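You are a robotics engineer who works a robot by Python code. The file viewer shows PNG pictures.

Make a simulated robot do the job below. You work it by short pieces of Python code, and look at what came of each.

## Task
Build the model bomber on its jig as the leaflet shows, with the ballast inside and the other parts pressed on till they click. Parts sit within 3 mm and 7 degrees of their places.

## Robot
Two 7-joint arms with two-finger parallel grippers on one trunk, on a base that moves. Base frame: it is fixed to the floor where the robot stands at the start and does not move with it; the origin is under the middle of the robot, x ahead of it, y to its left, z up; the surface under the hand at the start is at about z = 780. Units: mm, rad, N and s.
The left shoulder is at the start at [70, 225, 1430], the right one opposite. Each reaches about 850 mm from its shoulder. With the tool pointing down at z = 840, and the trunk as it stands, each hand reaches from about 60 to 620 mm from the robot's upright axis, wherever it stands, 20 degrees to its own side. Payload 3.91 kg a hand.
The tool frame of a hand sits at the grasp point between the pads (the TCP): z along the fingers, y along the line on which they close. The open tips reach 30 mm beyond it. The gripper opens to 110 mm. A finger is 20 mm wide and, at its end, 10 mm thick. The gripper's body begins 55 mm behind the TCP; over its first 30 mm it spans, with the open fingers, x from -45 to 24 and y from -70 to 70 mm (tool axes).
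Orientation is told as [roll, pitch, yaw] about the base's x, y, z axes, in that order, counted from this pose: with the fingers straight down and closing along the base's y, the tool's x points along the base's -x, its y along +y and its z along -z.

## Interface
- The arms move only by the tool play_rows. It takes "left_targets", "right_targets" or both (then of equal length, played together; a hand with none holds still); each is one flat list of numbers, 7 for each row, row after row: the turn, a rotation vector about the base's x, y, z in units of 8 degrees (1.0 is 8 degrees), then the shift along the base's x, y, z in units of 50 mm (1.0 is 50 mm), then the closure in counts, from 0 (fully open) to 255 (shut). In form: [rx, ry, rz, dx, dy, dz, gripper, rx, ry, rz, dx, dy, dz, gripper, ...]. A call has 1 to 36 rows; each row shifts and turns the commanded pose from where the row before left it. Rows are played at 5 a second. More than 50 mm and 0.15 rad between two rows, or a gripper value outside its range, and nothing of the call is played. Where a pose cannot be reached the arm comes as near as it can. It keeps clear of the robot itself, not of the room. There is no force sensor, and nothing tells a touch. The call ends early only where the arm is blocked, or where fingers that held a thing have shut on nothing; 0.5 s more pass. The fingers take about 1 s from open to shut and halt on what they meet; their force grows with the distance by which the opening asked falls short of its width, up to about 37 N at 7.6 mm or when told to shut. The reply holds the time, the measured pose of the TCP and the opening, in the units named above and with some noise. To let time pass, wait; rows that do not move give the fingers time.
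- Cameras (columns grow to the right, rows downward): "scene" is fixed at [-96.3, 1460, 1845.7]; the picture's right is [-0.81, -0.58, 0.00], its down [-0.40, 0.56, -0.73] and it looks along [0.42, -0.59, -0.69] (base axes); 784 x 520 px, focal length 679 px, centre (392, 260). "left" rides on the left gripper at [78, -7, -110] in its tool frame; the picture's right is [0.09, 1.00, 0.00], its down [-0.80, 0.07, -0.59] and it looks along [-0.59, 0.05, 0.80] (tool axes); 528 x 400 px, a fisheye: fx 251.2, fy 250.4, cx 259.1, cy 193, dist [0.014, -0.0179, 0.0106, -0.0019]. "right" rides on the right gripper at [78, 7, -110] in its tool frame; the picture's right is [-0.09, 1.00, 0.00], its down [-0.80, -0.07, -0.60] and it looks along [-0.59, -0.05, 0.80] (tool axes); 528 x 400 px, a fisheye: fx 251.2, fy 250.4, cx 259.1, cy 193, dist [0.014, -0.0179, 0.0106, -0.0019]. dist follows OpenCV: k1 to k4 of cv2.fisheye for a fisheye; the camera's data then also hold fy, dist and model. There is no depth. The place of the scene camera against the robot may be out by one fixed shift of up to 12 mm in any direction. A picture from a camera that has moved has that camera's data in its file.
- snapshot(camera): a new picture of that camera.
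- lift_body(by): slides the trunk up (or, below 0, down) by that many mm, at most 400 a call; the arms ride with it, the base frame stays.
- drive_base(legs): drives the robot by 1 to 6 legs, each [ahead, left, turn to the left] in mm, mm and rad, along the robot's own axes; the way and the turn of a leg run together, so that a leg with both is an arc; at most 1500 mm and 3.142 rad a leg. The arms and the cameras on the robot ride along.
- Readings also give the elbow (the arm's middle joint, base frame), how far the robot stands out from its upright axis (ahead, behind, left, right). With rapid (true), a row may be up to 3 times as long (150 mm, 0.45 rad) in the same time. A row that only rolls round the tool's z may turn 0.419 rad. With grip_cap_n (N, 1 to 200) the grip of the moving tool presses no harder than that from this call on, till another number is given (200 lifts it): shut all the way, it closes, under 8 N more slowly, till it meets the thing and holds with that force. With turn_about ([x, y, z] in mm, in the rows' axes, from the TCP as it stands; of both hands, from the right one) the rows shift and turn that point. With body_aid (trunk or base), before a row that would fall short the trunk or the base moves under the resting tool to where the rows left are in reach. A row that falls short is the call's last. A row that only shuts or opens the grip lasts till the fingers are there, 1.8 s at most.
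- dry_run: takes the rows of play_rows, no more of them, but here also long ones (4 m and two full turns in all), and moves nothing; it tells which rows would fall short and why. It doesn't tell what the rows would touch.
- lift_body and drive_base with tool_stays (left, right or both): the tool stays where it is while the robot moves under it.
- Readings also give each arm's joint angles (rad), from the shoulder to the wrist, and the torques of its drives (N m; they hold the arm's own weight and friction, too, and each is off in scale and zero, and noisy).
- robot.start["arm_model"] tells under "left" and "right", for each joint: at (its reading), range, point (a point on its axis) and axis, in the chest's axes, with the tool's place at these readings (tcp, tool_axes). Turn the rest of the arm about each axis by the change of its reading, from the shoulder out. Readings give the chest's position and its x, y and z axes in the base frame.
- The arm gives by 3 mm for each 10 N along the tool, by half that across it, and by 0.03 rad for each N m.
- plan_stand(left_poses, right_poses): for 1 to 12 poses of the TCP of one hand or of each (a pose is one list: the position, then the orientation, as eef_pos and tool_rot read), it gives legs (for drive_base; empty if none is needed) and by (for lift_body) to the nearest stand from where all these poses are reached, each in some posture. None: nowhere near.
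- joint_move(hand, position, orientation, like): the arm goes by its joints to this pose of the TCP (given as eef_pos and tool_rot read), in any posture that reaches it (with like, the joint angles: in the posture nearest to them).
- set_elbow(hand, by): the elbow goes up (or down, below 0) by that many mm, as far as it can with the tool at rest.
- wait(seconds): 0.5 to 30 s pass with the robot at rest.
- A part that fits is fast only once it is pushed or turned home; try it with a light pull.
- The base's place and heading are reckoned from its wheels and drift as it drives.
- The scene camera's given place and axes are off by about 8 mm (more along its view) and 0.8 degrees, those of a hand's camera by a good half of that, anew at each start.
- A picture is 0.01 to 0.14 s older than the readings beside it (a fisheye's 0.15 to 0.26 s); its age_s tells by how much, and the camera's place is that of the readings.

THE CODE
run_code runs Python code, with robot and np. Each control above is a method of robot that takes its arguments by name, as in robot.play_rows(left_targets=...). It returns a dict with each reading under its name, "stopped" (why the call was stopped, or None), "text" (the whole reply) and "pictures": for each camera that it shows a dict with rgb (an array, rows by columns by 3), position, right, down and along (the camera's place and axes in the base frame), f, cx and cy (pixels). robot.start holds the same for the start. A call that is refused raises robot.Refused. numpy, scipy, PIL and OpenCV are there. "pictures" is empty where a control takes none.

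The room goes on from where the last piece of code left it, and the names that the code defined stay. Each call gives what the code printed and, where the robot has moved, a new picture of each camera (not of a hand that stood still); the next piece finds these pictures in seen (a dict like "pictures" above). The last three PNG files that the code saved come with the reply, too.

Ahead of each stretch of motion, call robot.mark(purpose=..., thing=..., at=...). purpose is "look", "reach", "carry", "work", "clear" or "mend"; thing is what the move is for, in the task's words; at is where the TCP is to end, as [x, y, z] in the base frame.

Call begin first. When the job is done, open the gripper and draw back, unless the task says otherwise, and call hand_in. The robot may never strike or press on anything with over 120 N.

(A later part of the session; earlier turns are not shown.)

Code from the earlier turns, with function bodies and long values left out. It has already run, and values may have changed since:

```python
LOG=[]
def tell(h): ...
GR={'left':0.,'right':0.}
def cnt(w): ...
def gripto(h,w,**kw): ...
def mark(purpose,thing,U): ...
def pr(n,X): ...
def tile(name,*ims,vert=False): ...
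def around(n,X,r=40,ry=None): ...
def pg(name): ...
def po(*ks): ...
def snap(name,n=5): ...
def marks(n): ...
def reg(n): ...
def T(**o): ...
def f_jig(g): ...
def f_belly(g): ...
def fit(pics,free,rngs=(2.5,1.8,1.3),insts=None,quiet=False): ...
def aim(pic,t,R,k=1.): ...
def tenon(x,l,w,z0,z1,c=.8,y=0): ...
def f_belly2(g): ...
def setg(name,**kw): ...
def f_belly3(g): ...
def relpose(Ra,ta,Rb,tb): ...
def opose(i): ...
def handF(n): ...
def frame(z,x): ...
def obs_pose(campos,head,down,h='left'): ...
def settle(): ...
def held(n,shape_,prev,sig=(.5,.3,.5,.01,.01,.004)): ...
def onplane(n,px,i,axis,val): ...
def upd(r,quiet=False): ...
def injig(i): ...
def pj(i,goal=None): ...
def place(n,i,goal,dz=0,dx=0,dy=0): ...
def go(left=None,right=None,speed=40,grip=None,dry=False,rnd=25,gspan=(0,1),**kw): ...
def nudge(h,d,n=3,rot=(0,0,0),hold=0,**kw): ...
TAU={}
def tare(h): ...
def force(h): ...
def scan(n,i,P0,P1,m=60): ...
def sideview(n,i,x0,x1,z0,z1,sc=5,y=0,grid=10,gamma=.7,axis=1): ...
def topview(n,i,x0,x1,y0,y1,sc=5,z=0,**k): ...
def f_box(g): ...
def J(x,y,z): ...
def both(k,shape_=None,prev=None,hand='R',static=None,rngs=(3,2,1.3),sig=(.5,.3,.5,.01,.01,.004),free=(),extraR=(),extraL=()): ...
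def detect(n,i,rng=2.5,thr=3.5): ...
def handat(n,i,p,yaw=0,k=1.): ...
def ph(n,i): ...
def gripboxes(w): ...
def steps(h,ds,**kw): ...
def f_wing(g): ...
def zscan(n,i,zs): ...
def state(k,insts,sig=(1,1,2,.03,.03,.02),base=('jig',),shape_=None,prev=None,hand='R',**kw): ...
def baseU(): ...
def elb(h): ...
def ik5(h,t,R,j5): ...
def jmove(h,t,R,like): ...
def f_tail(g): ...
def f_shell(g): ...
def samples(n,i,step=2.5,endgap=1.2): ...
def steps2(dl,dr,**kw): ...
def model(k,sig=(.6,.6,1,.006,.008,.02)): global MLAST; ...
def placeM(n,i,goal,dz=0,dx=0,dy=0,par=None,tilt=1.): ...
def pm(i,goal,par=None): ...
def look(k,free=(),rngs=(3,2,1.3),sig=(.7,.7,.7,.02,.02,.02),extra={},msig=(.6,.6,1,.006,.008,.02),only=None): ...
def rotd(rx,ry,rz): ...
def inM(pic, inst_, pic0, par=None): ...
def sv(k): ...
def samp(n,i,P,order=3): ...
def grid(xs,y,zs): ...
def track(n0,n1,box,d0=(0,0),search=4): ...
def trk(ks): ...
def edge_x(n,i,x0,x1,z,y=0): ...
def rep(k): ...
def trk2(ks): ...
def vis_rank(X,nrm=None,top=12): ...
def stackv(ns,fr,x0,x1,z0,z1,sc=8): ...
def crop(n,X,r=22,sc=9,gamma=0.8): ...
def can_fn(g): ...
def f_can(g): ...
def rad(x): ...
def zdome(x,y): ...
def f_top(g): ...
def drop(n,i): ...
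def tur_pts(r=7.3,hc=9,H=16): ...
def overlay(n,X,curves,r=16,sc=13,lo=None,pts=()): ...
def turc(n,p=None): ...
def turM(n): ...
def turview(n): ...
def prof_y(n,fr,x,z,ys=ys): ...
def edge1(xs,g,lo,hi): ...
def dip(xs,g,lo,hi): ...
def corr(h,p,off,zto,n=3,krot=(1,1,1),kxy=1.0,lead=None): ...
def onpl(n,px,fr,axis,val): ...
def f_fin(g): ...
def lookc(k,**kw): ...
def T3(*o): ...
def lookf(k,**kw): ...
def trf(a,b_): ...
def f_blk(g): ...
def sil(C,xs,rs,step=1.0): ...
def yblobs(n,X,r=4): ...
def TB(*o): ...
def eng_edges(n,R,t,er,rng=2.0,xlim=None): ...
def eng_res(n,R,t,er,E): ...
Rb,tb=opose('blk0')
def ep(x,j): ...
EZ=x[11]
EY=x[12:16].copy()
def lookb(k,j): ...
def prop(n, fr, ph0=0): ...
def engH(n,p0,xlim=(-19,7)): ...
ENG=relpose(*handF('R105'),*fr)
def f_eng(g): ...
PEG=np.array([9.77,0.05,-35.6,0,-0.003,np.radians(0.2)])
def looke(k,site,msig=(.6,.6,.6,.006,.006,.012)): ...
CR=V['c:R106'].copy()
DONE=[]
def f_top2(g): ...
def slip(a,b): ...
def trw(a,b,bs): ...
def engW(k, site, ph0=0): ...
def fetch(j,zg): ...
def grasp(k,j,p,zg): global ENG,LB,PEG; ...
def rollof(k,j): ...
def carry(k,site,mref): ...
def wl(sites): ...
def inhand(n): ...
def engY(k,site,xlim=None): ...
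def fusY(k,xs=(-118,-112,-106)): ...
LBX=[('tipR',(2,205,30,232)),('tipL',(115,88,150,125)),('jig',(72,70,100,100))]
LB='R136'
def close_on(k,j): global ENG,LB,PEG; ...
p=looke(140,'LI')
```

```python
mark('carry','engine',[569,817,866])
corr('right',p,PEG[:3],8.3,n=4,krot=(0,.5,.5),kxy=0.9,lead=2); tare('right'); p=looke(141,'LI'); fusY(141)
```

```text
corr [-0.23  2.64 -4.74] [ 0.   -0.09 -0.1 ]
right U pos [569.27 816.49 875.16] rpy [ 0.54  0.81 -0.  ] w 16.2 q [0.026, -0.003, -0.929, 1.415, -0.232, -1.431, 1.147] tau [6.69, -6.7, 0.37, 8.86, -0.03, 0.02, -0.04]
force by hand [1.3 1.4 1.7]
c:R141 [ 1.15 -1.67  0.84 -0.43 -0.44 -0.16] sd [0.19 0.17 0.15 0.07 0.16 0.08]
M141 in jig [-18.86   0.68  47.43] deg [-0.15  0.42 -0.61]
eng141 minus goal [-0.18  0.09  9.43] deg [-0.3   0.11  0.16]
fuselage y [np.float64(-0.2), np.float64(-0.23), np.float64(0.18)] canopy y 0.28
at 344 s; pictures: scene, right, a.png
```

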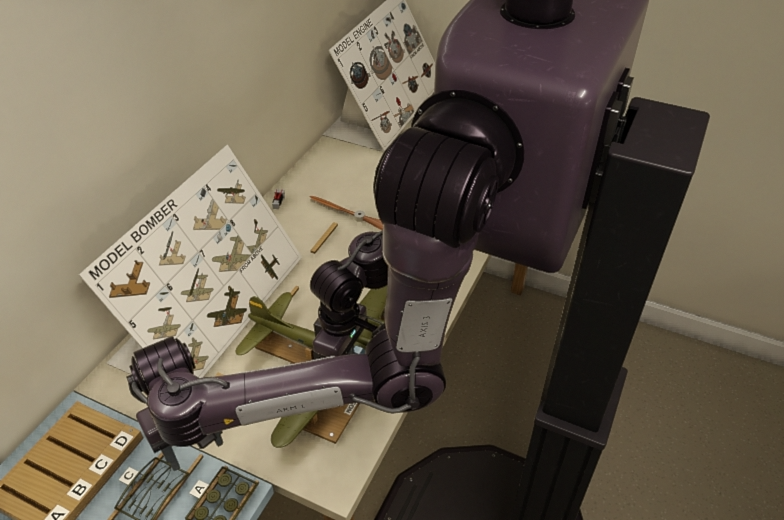

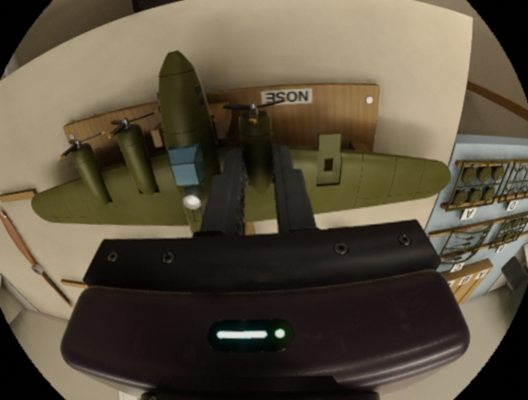

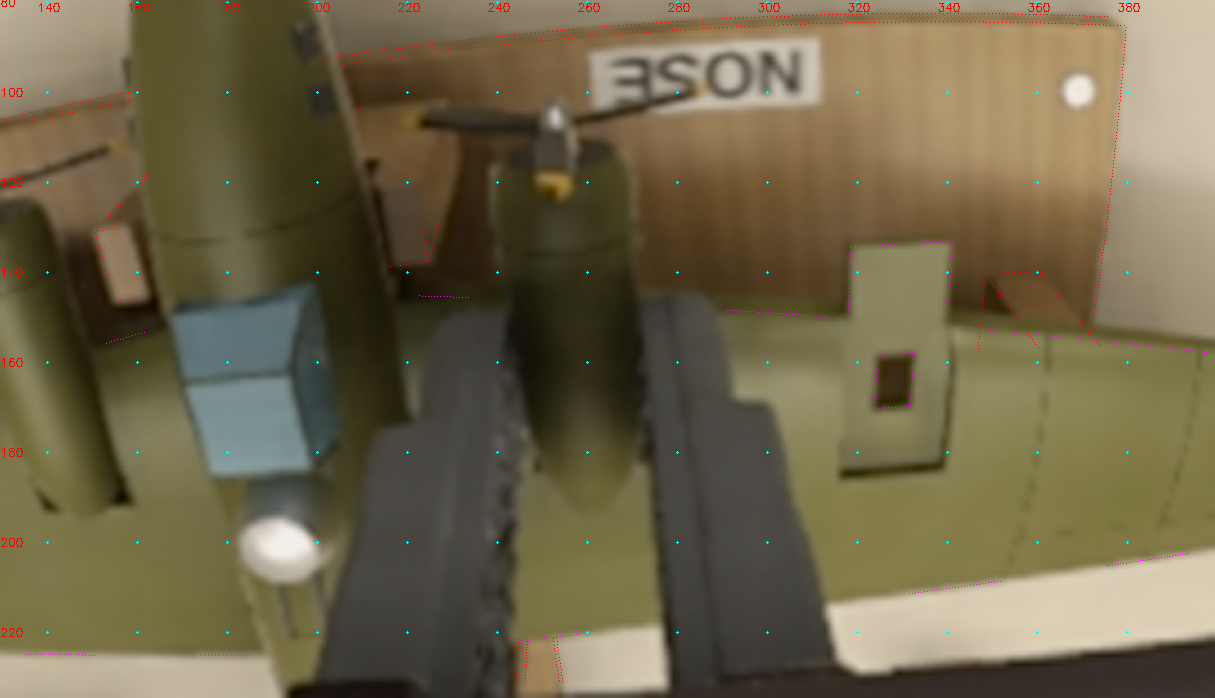

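```python
steps('right',[(0.15,-0.07,-1.5),(0,0,-1.5),(0,0,-1.5),(0,0,-1.4)]); settle(); p=looke(142,'LI'); slip('R141','R142'); trw('L141','L142',LBX)
```

```text
right U pos [568.82 815.33 868.17] rpy [ 0.38  0.81 -0.17] w 16.2 q [0.033, -0.007, -0.934, 1.391, -0.227, -1.414, 1.147] tau [7.08, -7.57, 0.0, 9.08, -0.06, 0.12, 0.02]
force by hand [0.  0.9 0.4]
c:R142 [ 2.01 -0.8   1.2  -0.1  -0.38  0.03] sd [0.18 0.15 0.14 0.06 0.14 0.07]
M142 in jig [-18.79   0.41  47.05] deg [-0.    0.41 -0.66]
eng142 minus goal [0.17 0.35 3.18] deg [-0.28  0.18  0.22]
slip [ 0.06 -0.01  0.01]
tipR [ 3.92 -3.01  0.04]
tipL [ 0.1  -0.06  0.  ]
jig [ 0.04 -0.    0.  ]
at 345 s; pictures: scene, right, a.png
```

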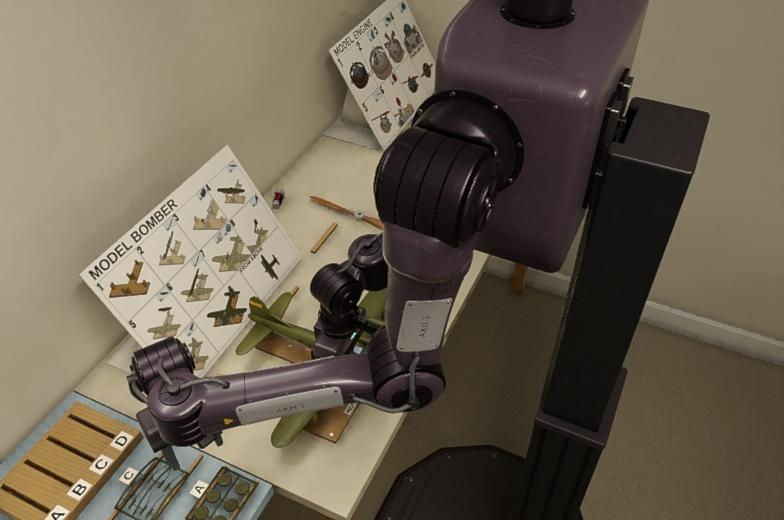

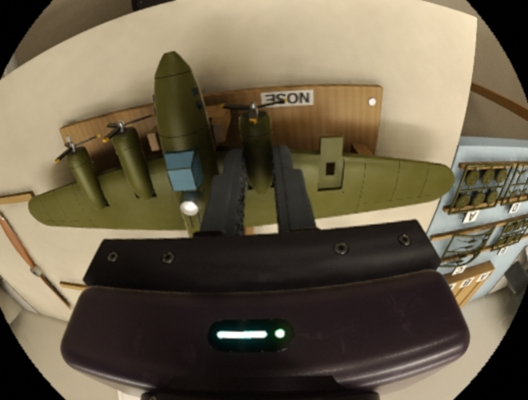

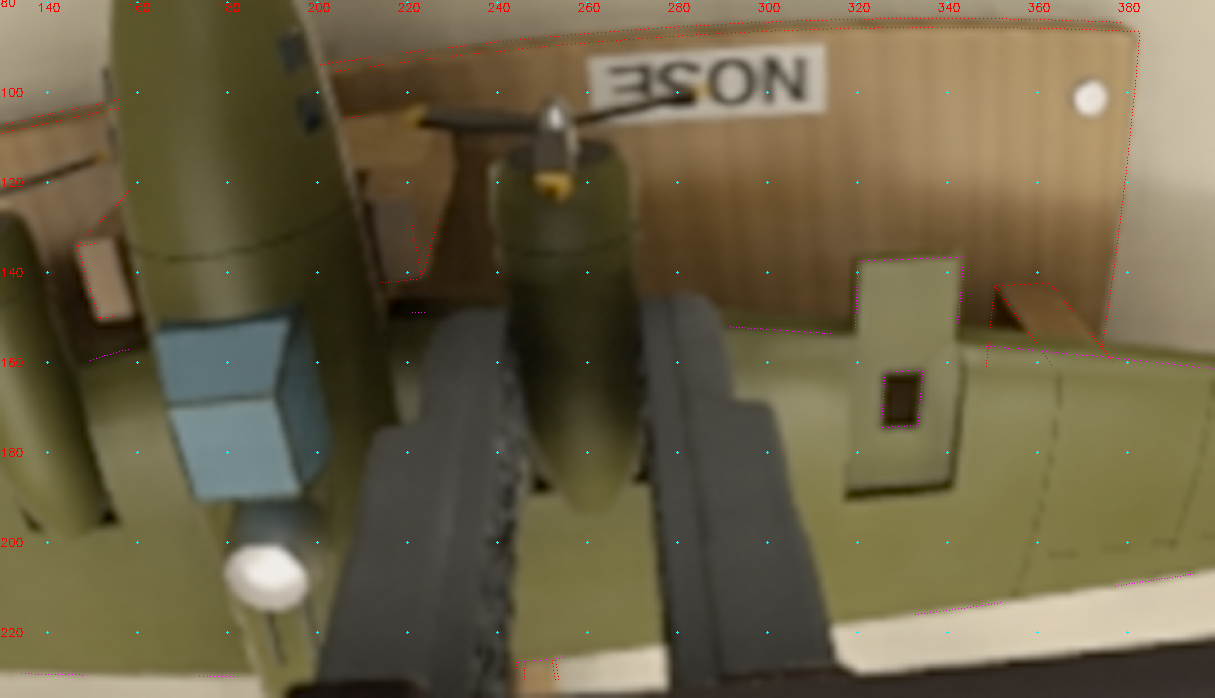

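```python
steps('right',[(0.05,-0.15,-1.3,0,0.3,0),(0.18,0,-1.3,0,0.3,0)]); settle(); p=looke(143,'LI'); slip('R141','R143'); trw('L141','L143',LBX[1:]); engW(143,'LI')
```

```text
right U pos [570.25 815.76 865.62] rpy [ 0.67  1.05 -0.16] w 16.2 q [0.031, -0.01, -0.925, 1.381, -0.229, -1.403, 1.141] tau [6.2, -8.45, 0.03, 9.35, -0.24, 0.35, 0.01]
force by hand [-0.6  2.3  0.3]
c:R143 [ 1.07 -1.36  0.92  0.03 -0.36  0.08] sd [0.17 0.15 0.14 0.06 0.14 0.07]
M143 in jig [-18.72   0.64  47.22] deg [-0.13  0.37 -0.48]
eng143 minus goal [0.43 0.41 0.11] deg [0.24 0.46 0.17]
slip [0.04 0.02 0.02]
tipL [ 0.15 -0.37  0.  ]
jig [ 0.01 -0.08  0.  ]
143 tips [[-38.69, -0.05], [-38.56, -19.66], [-39.29, 19.88]] tail 22.69
at 346 s; pictures: scene, a.png
```

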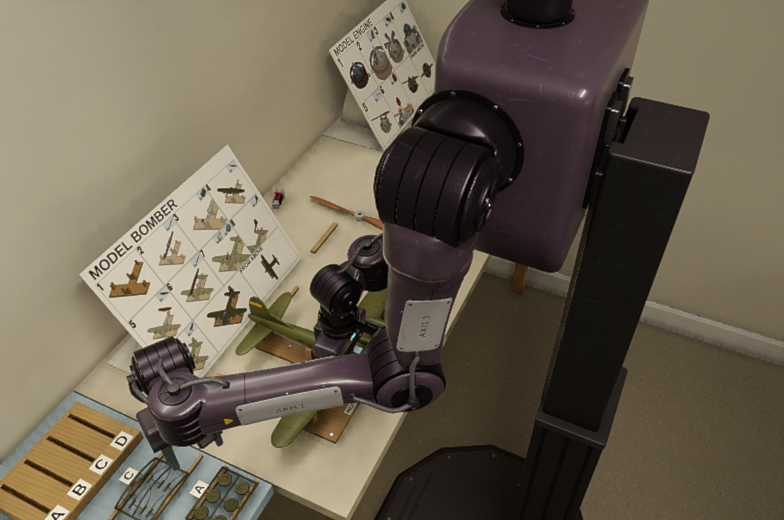

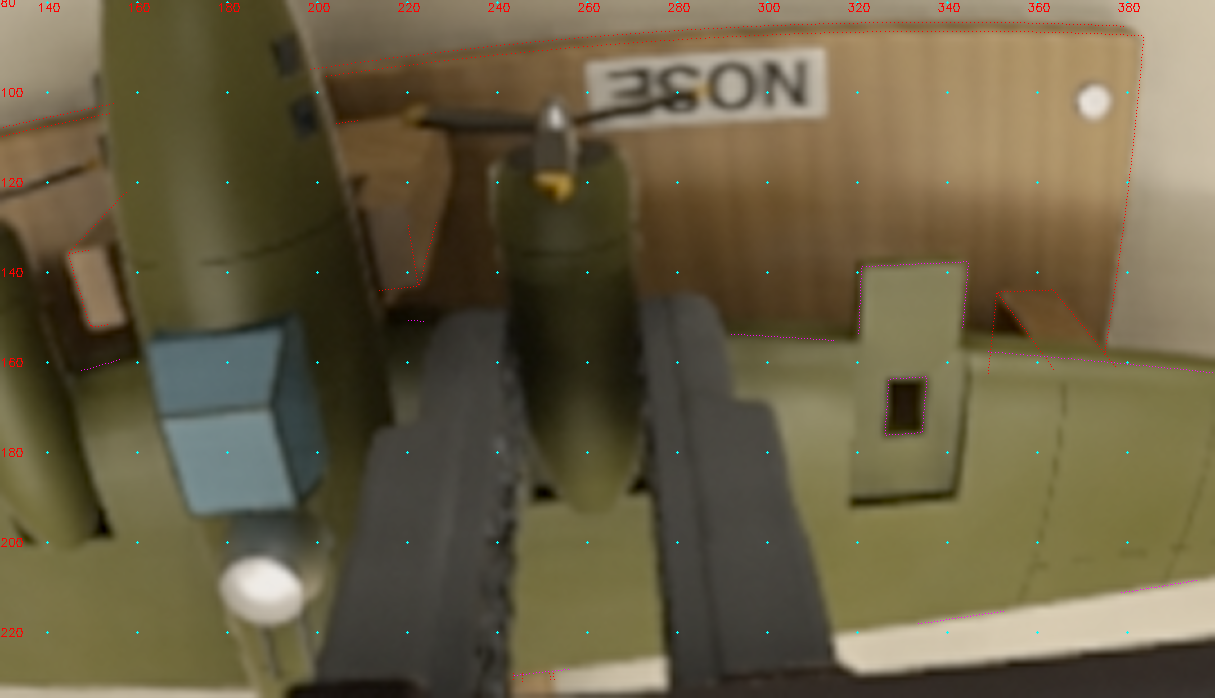

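```python
mark('work','engine',[570,816,864])
steps('right',[(0.0,-0.2,-1.8,0,0.2,0),(0.1,0,-1.8,0,0.2,0),(0.05,0,-1.8,0,0.1,0),(0,0,-1.8),(0,0,-1.8),(0,0,-1.8)]); settle(); p=looke(144,'LI'); slip('R141','R144'); trw('L141','L144',LBX[1:]); engW(144,'LI')
```

```text
right U pos [570.76 816.32 863.76] rpy [0.1  1.3  0.15] w 16.2 q [0.042, -0.021, -0.927, 1.358, -0.229, -1.407, 1.138] tau [3.32, -4.73, -0.34, 2.37, -0.16, 1.57, -0.19]
force by hand [  2.8   8.  -23.8]
c:R144 [ 0.64 -2.22  1.14  0.11 -0.41  0.  ] sd [0.17 0.15 0.14 0.07 0.14 0.07]
M144 in jig [-18.76   0.51  47.1 ] deg [-0.04  0.33 -0.46]
eng144 minus goal [ 0.53 -0.01 -1.34] deg [-0.35  0.73  0.36]
slip [ 0.05 -0.55  0.11]
tipL [ 1.15 -0.31  0.  ]
jig [ 0.67 -0.08  0.  ]
144 tips [[-39.46, -0.42], [-39.33, -19.98], [-39.33, 19.06]] tail 21.96
at 348 s; pictures: scene, a.png
```

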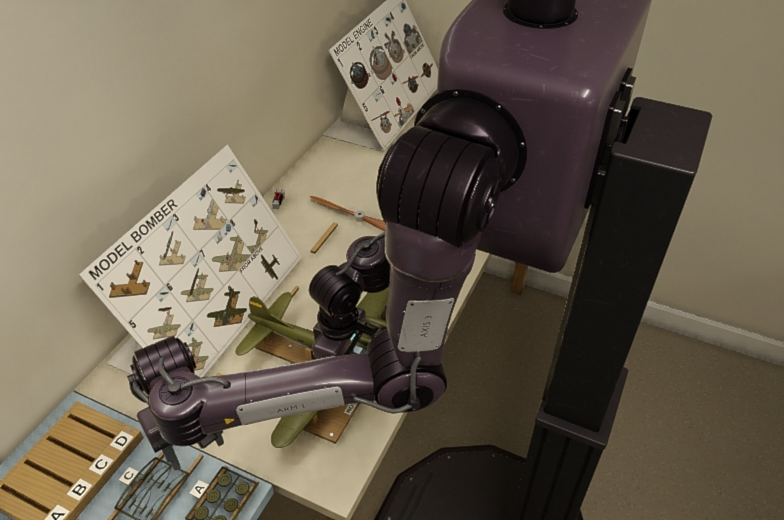

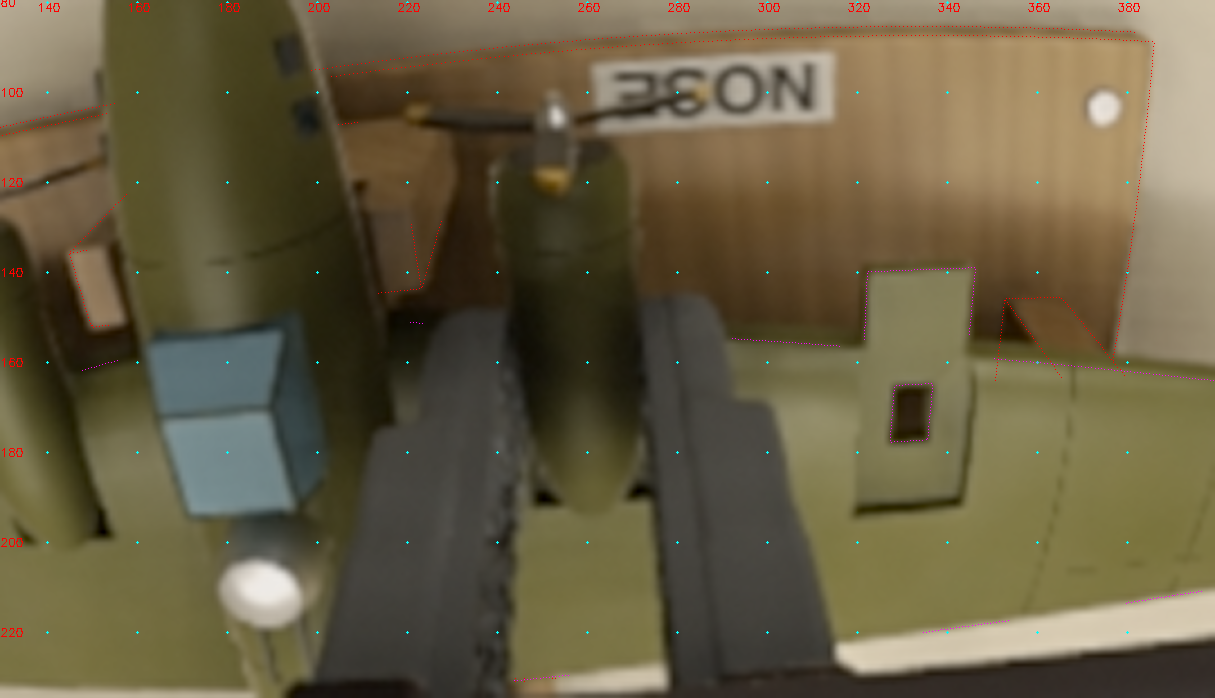

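```python
steps('right',[(0,0,-1.4),(0,0,0),(0,0,0)])
steps('right',[(0,0,3.4),(0,0,3.3),(0,0,3.0),(0,0,1.4),(0,0,1.2)]); settle(); p=looke(145,'LI',msig=(.6,.6,2,.02,.01,.012)); slip('R144','R145'); trw('L141','L145',LBX[1:]); engW(145,'LI')
```

```text
right U pos [570.05 816.94 863.69] rpy [-0.08  1.44  0.13] w 16.2 q [0.044, -0.026, -0.925, 1.351, -0.229, -1.41, 1.136] tau [3.17, -3.67, 0.33, 2.15, -0.01, 2.08, -0.14]
force by hand [  5.2   9.4 -27.7]
right U pos [571.36 815.36 866.15] rpy [0.34 1.82 0.39] w 16.2 q [0.028, -0.023, -0.908, 1.374, -0.239, -1.415, 1.126] tau [6.34, -7.69, 0.54, 8.77, -0.2, -0.02, -0.04]
force by hand [-0.7  0.4  0.4]
c:R145 [ 0.38 -0.92  0.92 -0.04 -0.24 -0.08] sd [0.19 0.15 0.14 0.07 0.17 0.07]
M145 in jig [-18.9    0.54  47.22] deg [-0.13  0.67 -0.48]
eng145 minus goal [0.36 0.35 0.22] deg [-0.1   1.08  0.51]
slip [0.18 0.13 0.07]
tipL [-0.06 -0.48  0.  ]
jig [ 0.1 -0.1  0. ]
145 tips [[-39.06, -0.8], [-38.86, -19.85], [-39.2, 19.63]] tail 22.92
at 351 s; pictures: scene, a.png
```

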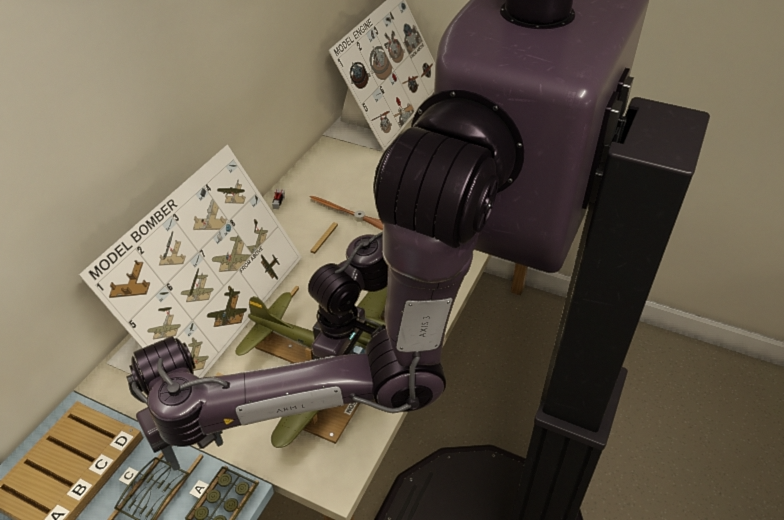

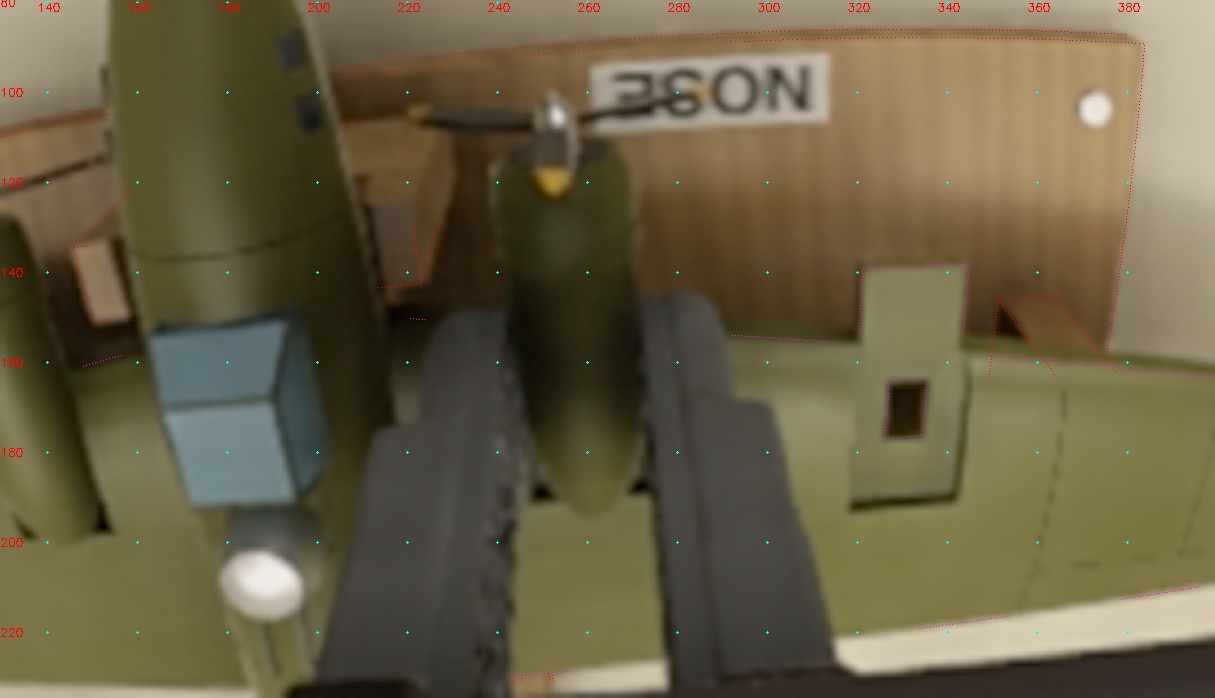

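```python
steps('right',[(0,0,1.0),(0,0,1.0)]); settle(); p=looke(146,'LI',msig=(.6,.6,2,.02,.01,.012)); slip('R144','R146'); trw('L141','L146',LBX[1:]); engW(146,'LI')
```

```text
right U pos [569.56 815.28 867.23] rpy [0.41 1.99 0.42] w 16.2 q [0.026, -0.021, -0.908, 1.379, -0.239, -1.419, 1.124] tau [6.24, -7.2, 0.03, 9.1, -0.02, -0.15, 0.04]
force by hand [-1.  -0.3  1.3]
c:R146 [ 1.6  -1.22  0.94 -0.08 -0.4  -0.03] sd [0.19 0.15 0.14 0.06 0.16 0.07]
M146 in jig [-19.08   0.67  47.07] deg [-0.14  0.53 -0.42]
eng146 minus goal [ 0.21 -0.11  1.53] deg [-0.1   1.21  0.51]
slip [0.12 0.13 0.06]
tipL [-0.42 -0.85  0.  ]
jig [0.05 0.01 0.  ]
146 tips [[-38.69, -1.46], [-38.39, -20.18], [-38.91, 19.02]] tail 23.74
at 352 s; pictures: scene, a.png
```

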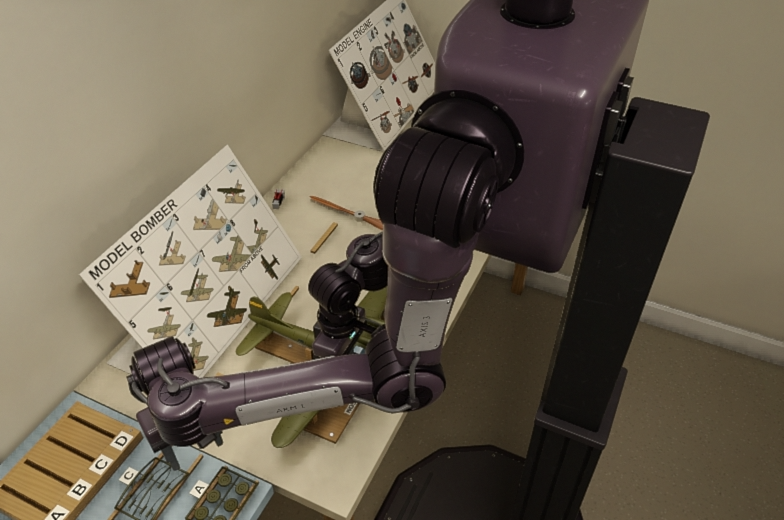

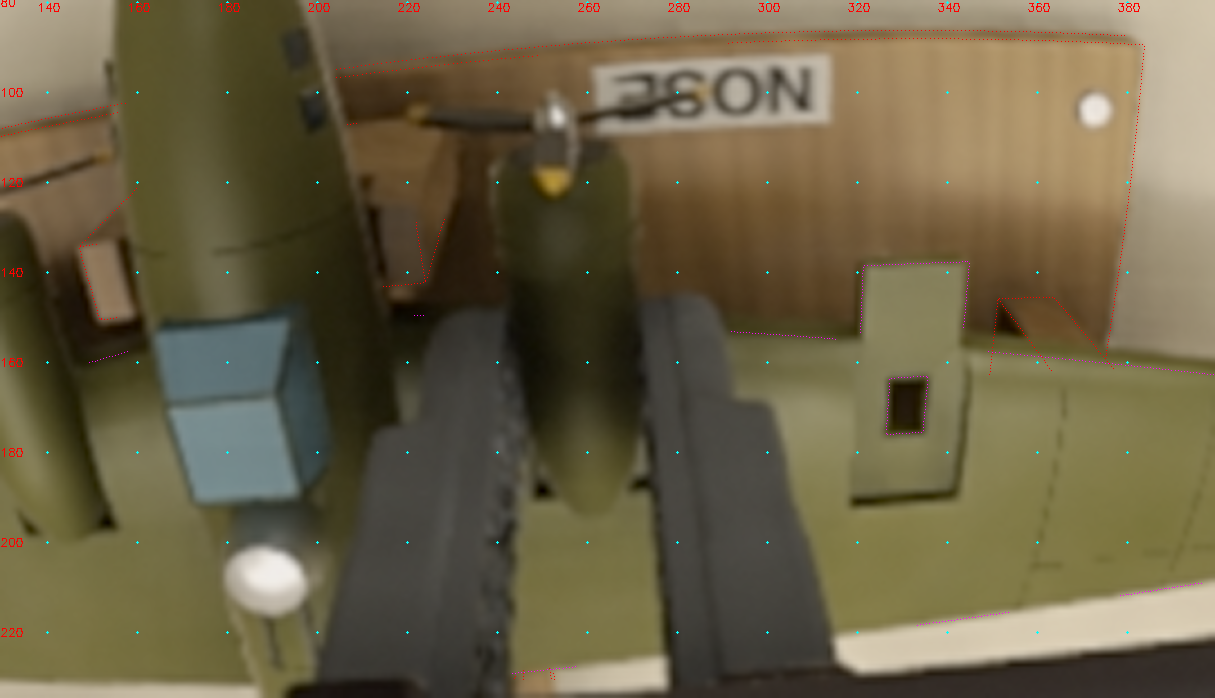

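```python
print(EZ)
mark('mend','engine',[570,815.5,867])
gripto('right',21); settle(); p=looke(147,'LI'); slip('R146','R147'); engW(147,'LI'); engY(147,'LI')
print('hand above pad',p[2]-PEG[2])
```

```text
4.2803338911382385
right U pos [568.75 814.94 867.62] rpy [ 0.4  2.  -0.1] w 21.5 q [0.024, -0.023, -0.908, 1.379, -0.234, -1.421, 1.129] tau [6.37, -7.59, 0.37, 8.83, -0.12, -0.06, 0.03]
c:R147 [ 2.43 -0.61  0.87 -0.05 -0.36 -0.06] sd [0.18 0.15 0.14 0.06 0.15 0.07]
M147 in jig [-19.06   0.68  47.03] deg [-0.12  0.24 -0.45]
eng147 minus goal [0.09 0.11 2.29] deg [-0.07  1.56  0.03]
slip [-0.13 -2.53  0.36]
147 tips [[-40.93, -0.48], [-39.42, -19.08], [-38.93, 20.36]] tail 23.74
LI engine y -0.41 yaw -0.32 98
hand above pad 40.814556643208505
at 353 s; pictures: scene, right, a.png
```

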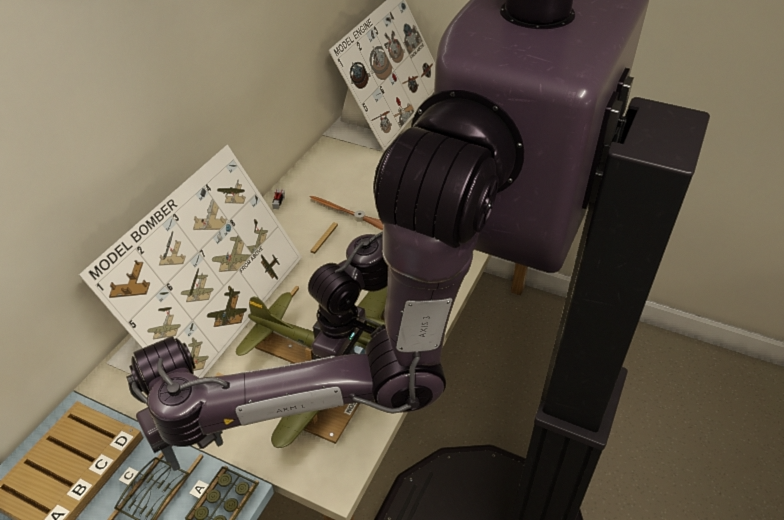

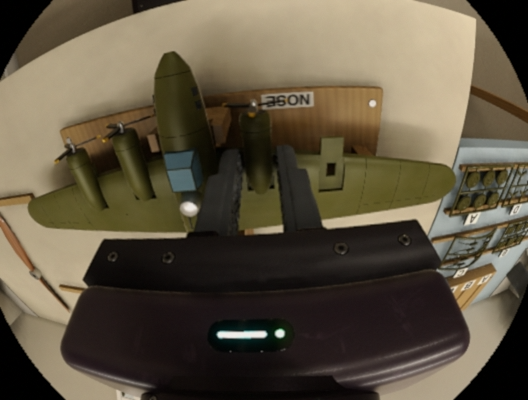

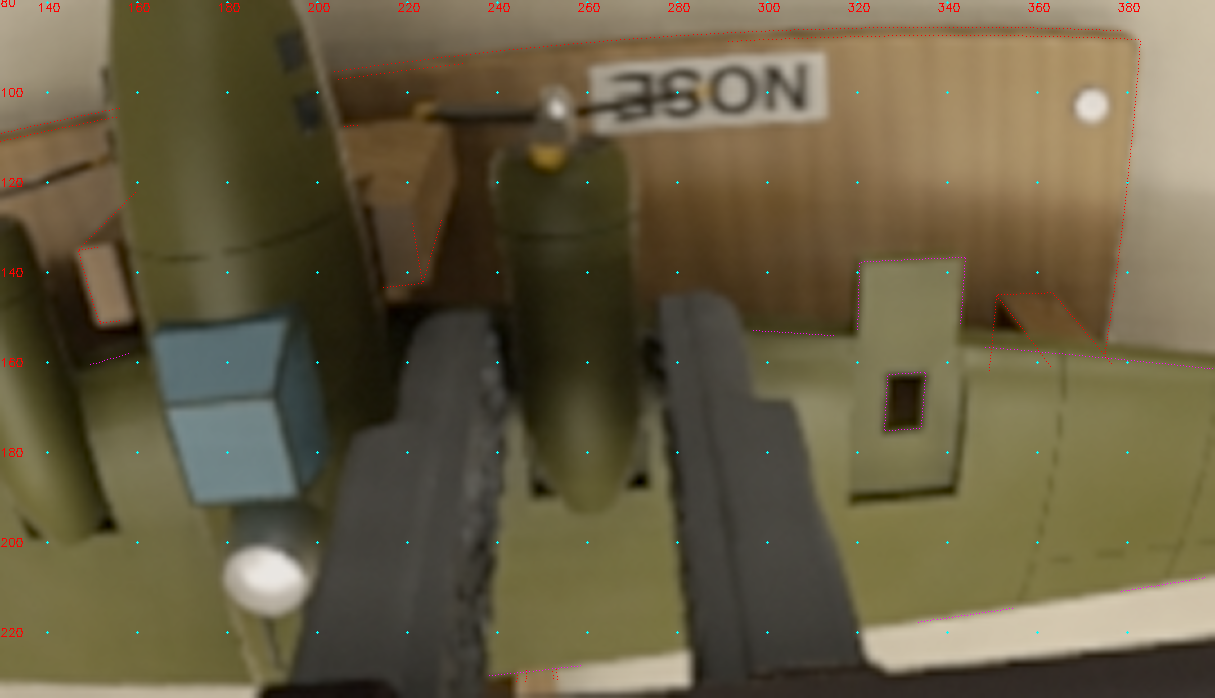

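```python
steps('right',[(-0.7,-0.1,0,0,-1.2,0),(-0.7,-0.1,0,0,-1.2,0)])
gripto('right',0,grip_cap_n=22); settle(); tare('right'); p=looke(148,'LI'); engW(148,'LI'); print('hand above pad',p[2]-PEG[2])
```

```text
right U pos [568.97 814.95 868.21] rpy [ 0.5  -0.49  0.48] w 21.5 q [0.042, 0.01, -0.965, 1.4, -0.208, -1.396, 1.15] tau [6.92, -7.12, 0.55, 9.04, 0.03, 0.04, 0.07]
force by hand [0.5 0.1 0.3]
right U pos [569.09 815.34 870.11] rpy [ 0.21 -0.68 -0.05] w 10.3 q [0.044, 0.012, -0.97, 1.405, -0.201, -1.403, 1.157] tau [5.74, -6.75, 0.24, 6.99, -0.14, 0.74, 0.01]
c:R148 [ 1.52 -1.45  0.27 -0.19 -0.41 -0.12] sd [0.19 0.16 0.14 0.07 0.14 0.06]
M148 in jig [-19.27   0.62  47.37] deg [-0.13  0.44 -0.53]
eng148 minus goal [1.58 0.09 6.14] deg [ 0.12 -1.26  0.1 ]
148 tips [[-39.95, 0.07], [-40.59, -19.23], [-39.37, 19.18]] tail 22.21
hand above pad 44.67304656101777
at 356 s; pictures: scene, right, a.png
```

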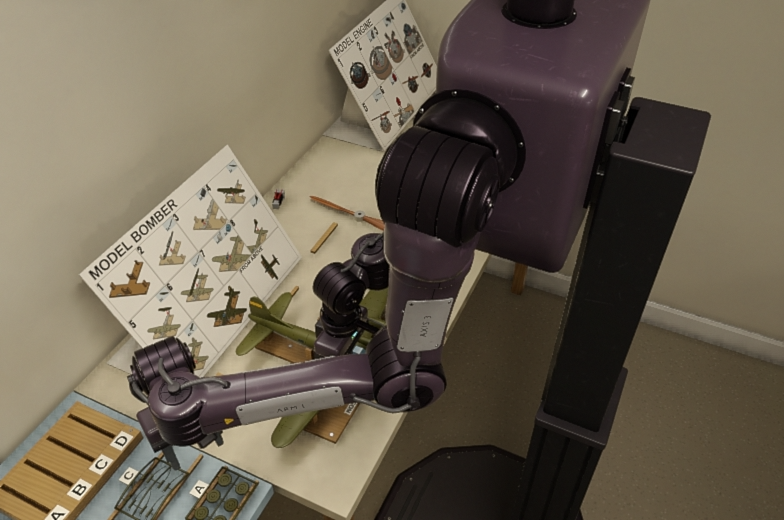

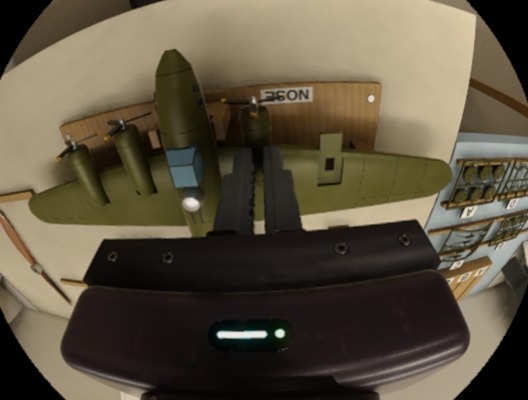

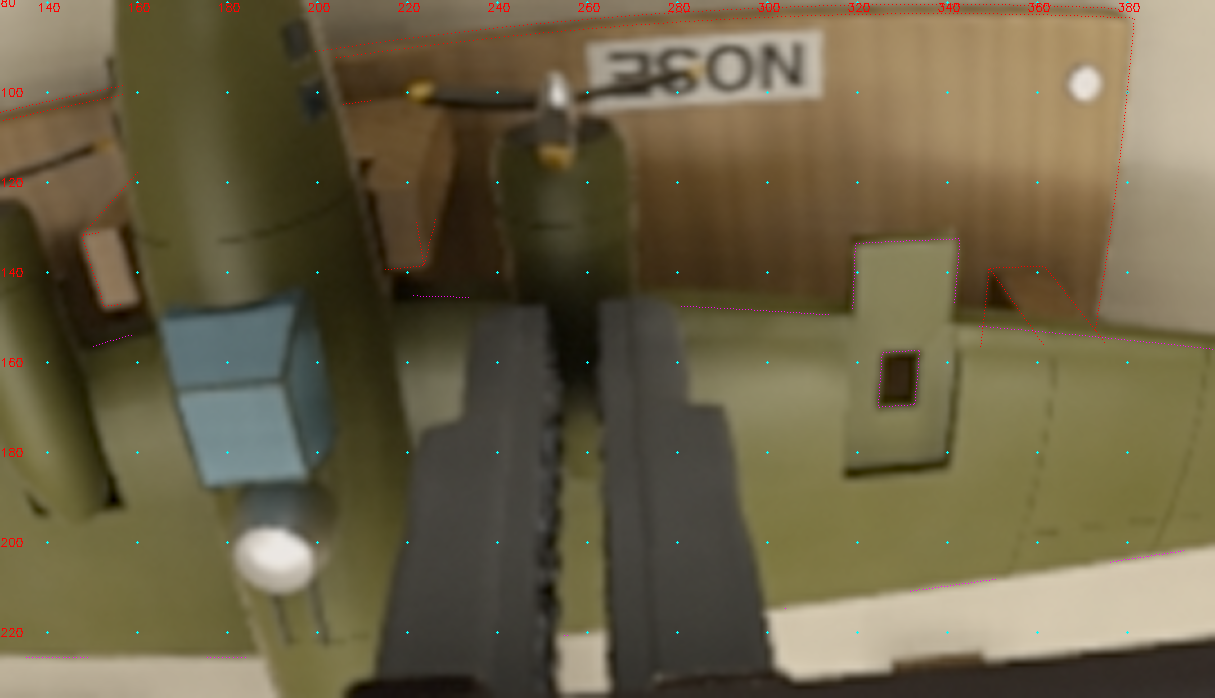

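```python
print([ (round(e['right_gripper opening'],1) if 'right_gripper opening' in e else None) for e in LOG[-3:]]); tell('right')
TAU['right']=np.array([6.92,-7.12,0.55,9.04,0.03,0.04,0.07]); force('right')
mark('work','engine',[570,815.3,870])
steps('right',[(0.3,0,-1.5,0,0.6,0),(0.3,0,-1.5,0,0.6,0),(0.3,0,-1.5,0,0.5,0),(0,0,-0.8),(0,0,0)]); settle(); p=looke(149,'LI'); engW(149,'LI'); print('hand above pad',p[2]-PEG[2]); trw('L141','L149',LBX[1:])
```

```text
[None, None, None]
right U pos [569.25 815.69 872.19] rpy [ 0.74 -0.56 -0.03] w 5.2 q [0.038, 0.01, -0.958, 1.412, -0.208, -1.405, 1.152] tau [4.83, -5.86, -0.03, 5.14, -0.09, 1.12, 0.03]
force by hand [  2.    5.7 -15. ]
NOTE stopped in row 1 (right hand): the held thing left the tool; the commanded pose is now the measured one
STOPPED stopped in row 1 (right hand): the held thing left the tool; the commanded pose is now the measured one
right U pos [569.49 816.24 871.18] rpy [ 0.43 -0.32 -0.  ] w 0.1 q [0.037, 0.009, -0.958, 1.414, -0.206, -1.41, 1.15] tau [6.0, -6.49, -0.22, 8.63, -0.03, 0.32, 0.05]
force by hand [-0.4  1.6 -2.8]
c:R149 [ 1.47 -1.31  1.81 -0.11 -0.42 -0.22] sd [0.18 0.16 0.14 0.06 0.14 0.07]
M149 in jig [-19.35   0.54  47.24] deg [-0.11  0.65 -0.58]
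eng149 minus goal [1.7  0.65 6.63] deg [-0.09 -1.3   0.07]
149 tips [[-39.9, 0.34], [-40.35, -19.25], [-39.3, 19.32]] tail 22.57
hand above pad 45.15647048592641
tipL [-0.03 -0.86  0.  ]
jig [ 0.04 -0.22  0.  ]
at 357 s; pictures: scene, a.png
```

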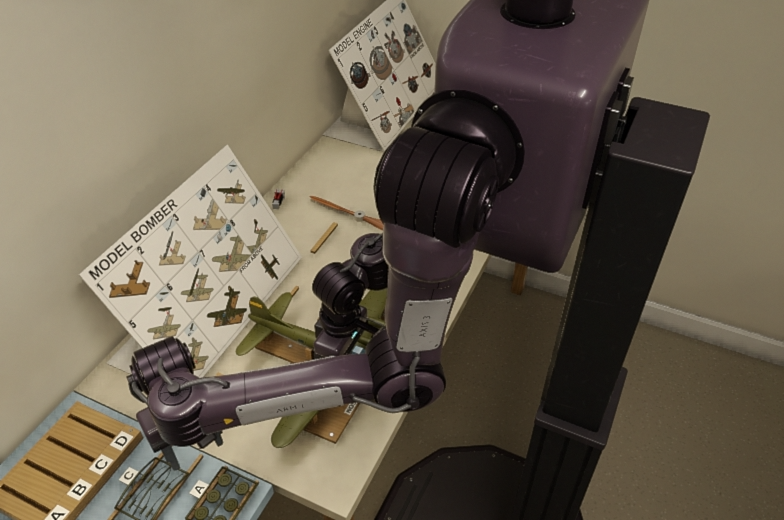

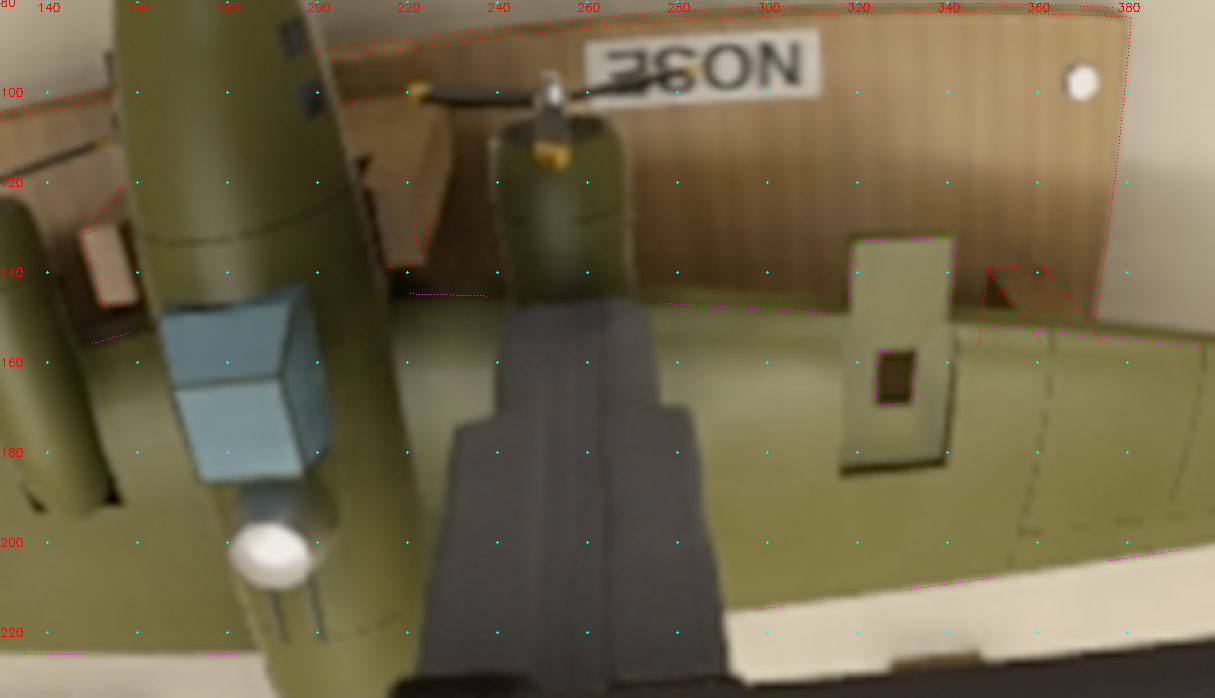

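```python
mark('work','engine',[579,815.5,870])
steps('right',[(1.0,-0.3,2.0),(4.5,-0.2,0.3,0,0.7,0),(4.5,0,-0.6,0,0.7,0),(0,0,-2.0),(0,0,-2.0),(0,0,-2.0),(0,0,-2.0),(0,0,-1.8),(0,0,-1.0)]); settle(); p=looke(150,'LI'); engW(150,'LI'); print('hand above pad',p[2]-PEG[2]); trw('L141','L150',LBX[1:])
```

```text
right U pos [578.74 817.74 871.48] rpy [ 0.53  0.87 -0.01] w 0.1 q [0.045, -0.028, -0.906, 1.37, -0.229, -1.417, 1.119] tau [4.6, -3.73, 0.95, 1.82, 0.13, 1.59, -0.06]
force by hand [  5.6   6.9 -25.7]
c:R150 [ 1.84 -2.52  1.22 -0.23 -0.34 -0.21] sd [0.2  0.16 0.14 0.07 0.15 0.07]
M150 in jig [-18.92   0.79  47.07] deg [-0.21  0.47 -0.65]
eng150 minus goal [10.01  0.61  6.5 ] deg [-0.07  0.31  0.16]
150 tips [[-39.66, 0.3], [-39.46, -19.92], [-40.08, 18.95]] tail 22.92
hand above pad 45.02621326832912
tipL [ 1.1  -0.35  0.  ]
jig [0.82 0.11 0.01]
at 360 s; pictures: scene, right, a.png
```

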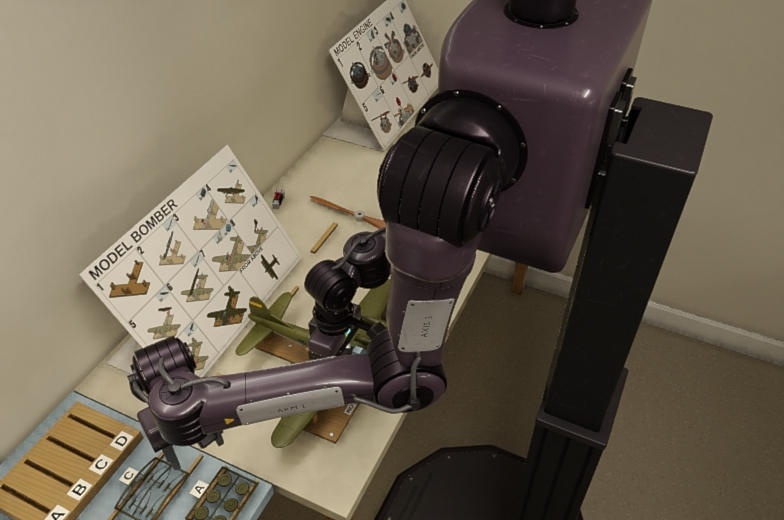

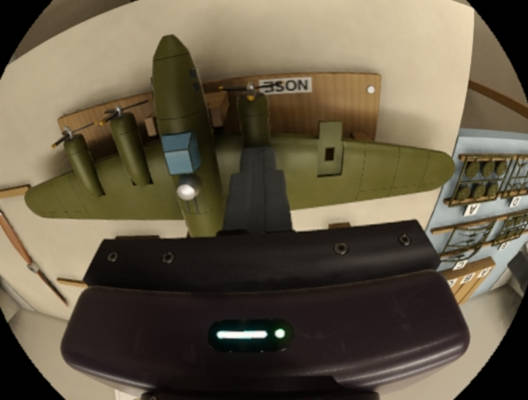

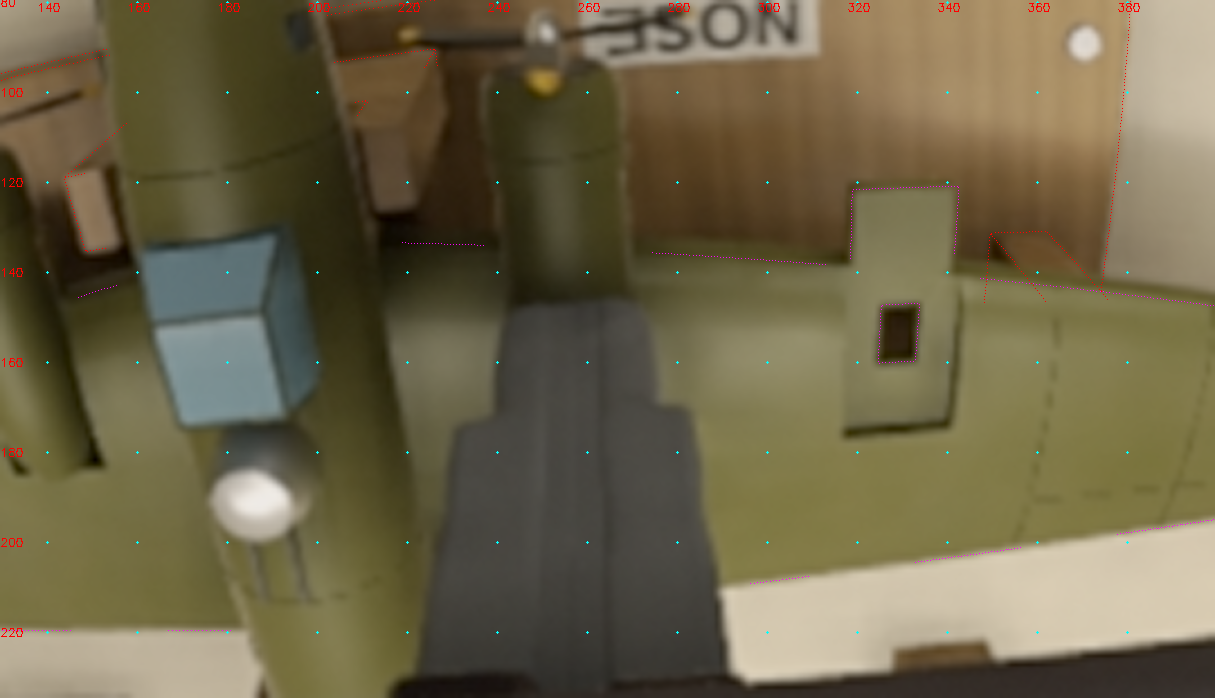

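```python
mark('work','engine',[569,815.5,864])
steps('right',[(0,0,4),(0,0,4),(-1,0,3.0)])
GR['right']=cnt(24)
steps('right',[(-3,-0.1,0),(-3,-0.1,0),(-2.6,0,0),(0,0,0)]); settle(); tare('right'); p=looke(151,'LI'); engW(151,'LI'); engY(151,'LI'); print('hand above pad',p[2]-PEG[2]); trw('L141','L151',LBX[1:])
```

```text
right U pos [577.17 815.3  873.68] rpy [ 0.55  0.87 -0.03] w 0.1 q [0.037, -0.017, -0.908, 1.395, -0.225, -1.424, 1.121] tau [6.5, -6.86, 0.28, 9.34, 0.02, 0.07, 0.01]
force by hand [-0.4  0.2  0.2]
right U pos [569.63 815.89 871.87] rpy [0.58 0.87 0.02] w 24.4 q [0.024, -0.005, -0.929, 1.41, -0.215, -1.424, 1.131] tau [6.4, -7.26, 0.27, 8.53, -0.02, 0.02, 0.02]
force by hand [-0.7  0.3 -1. ]
c:R151 [ 1.37 -1.51  1.87 -0.3  -0.37 -0.24] sd [0.18 0.17 0.14 0.07 0.15 0.08]
M151 in jig [-18.79   0.71  47.27] deg [-0.16  0.35 -0.58]
eng151 minus goal [ 0.5  -0.02  7.39] deg [-0.11  0.31  0.09]
151 tips [[-39.58, -0.11], [-40.53, -19.89], [-39.45, 19.09]] tail 22.19
LI engine y -0.23 yaw 0.12 94
hand above pad 45.91642161767031
tipL [-0.04 -0.27  0.  ]
jig [ 0.04 -0.02  0.  ]
at 362 s; pictures: scene, right, a.png
```

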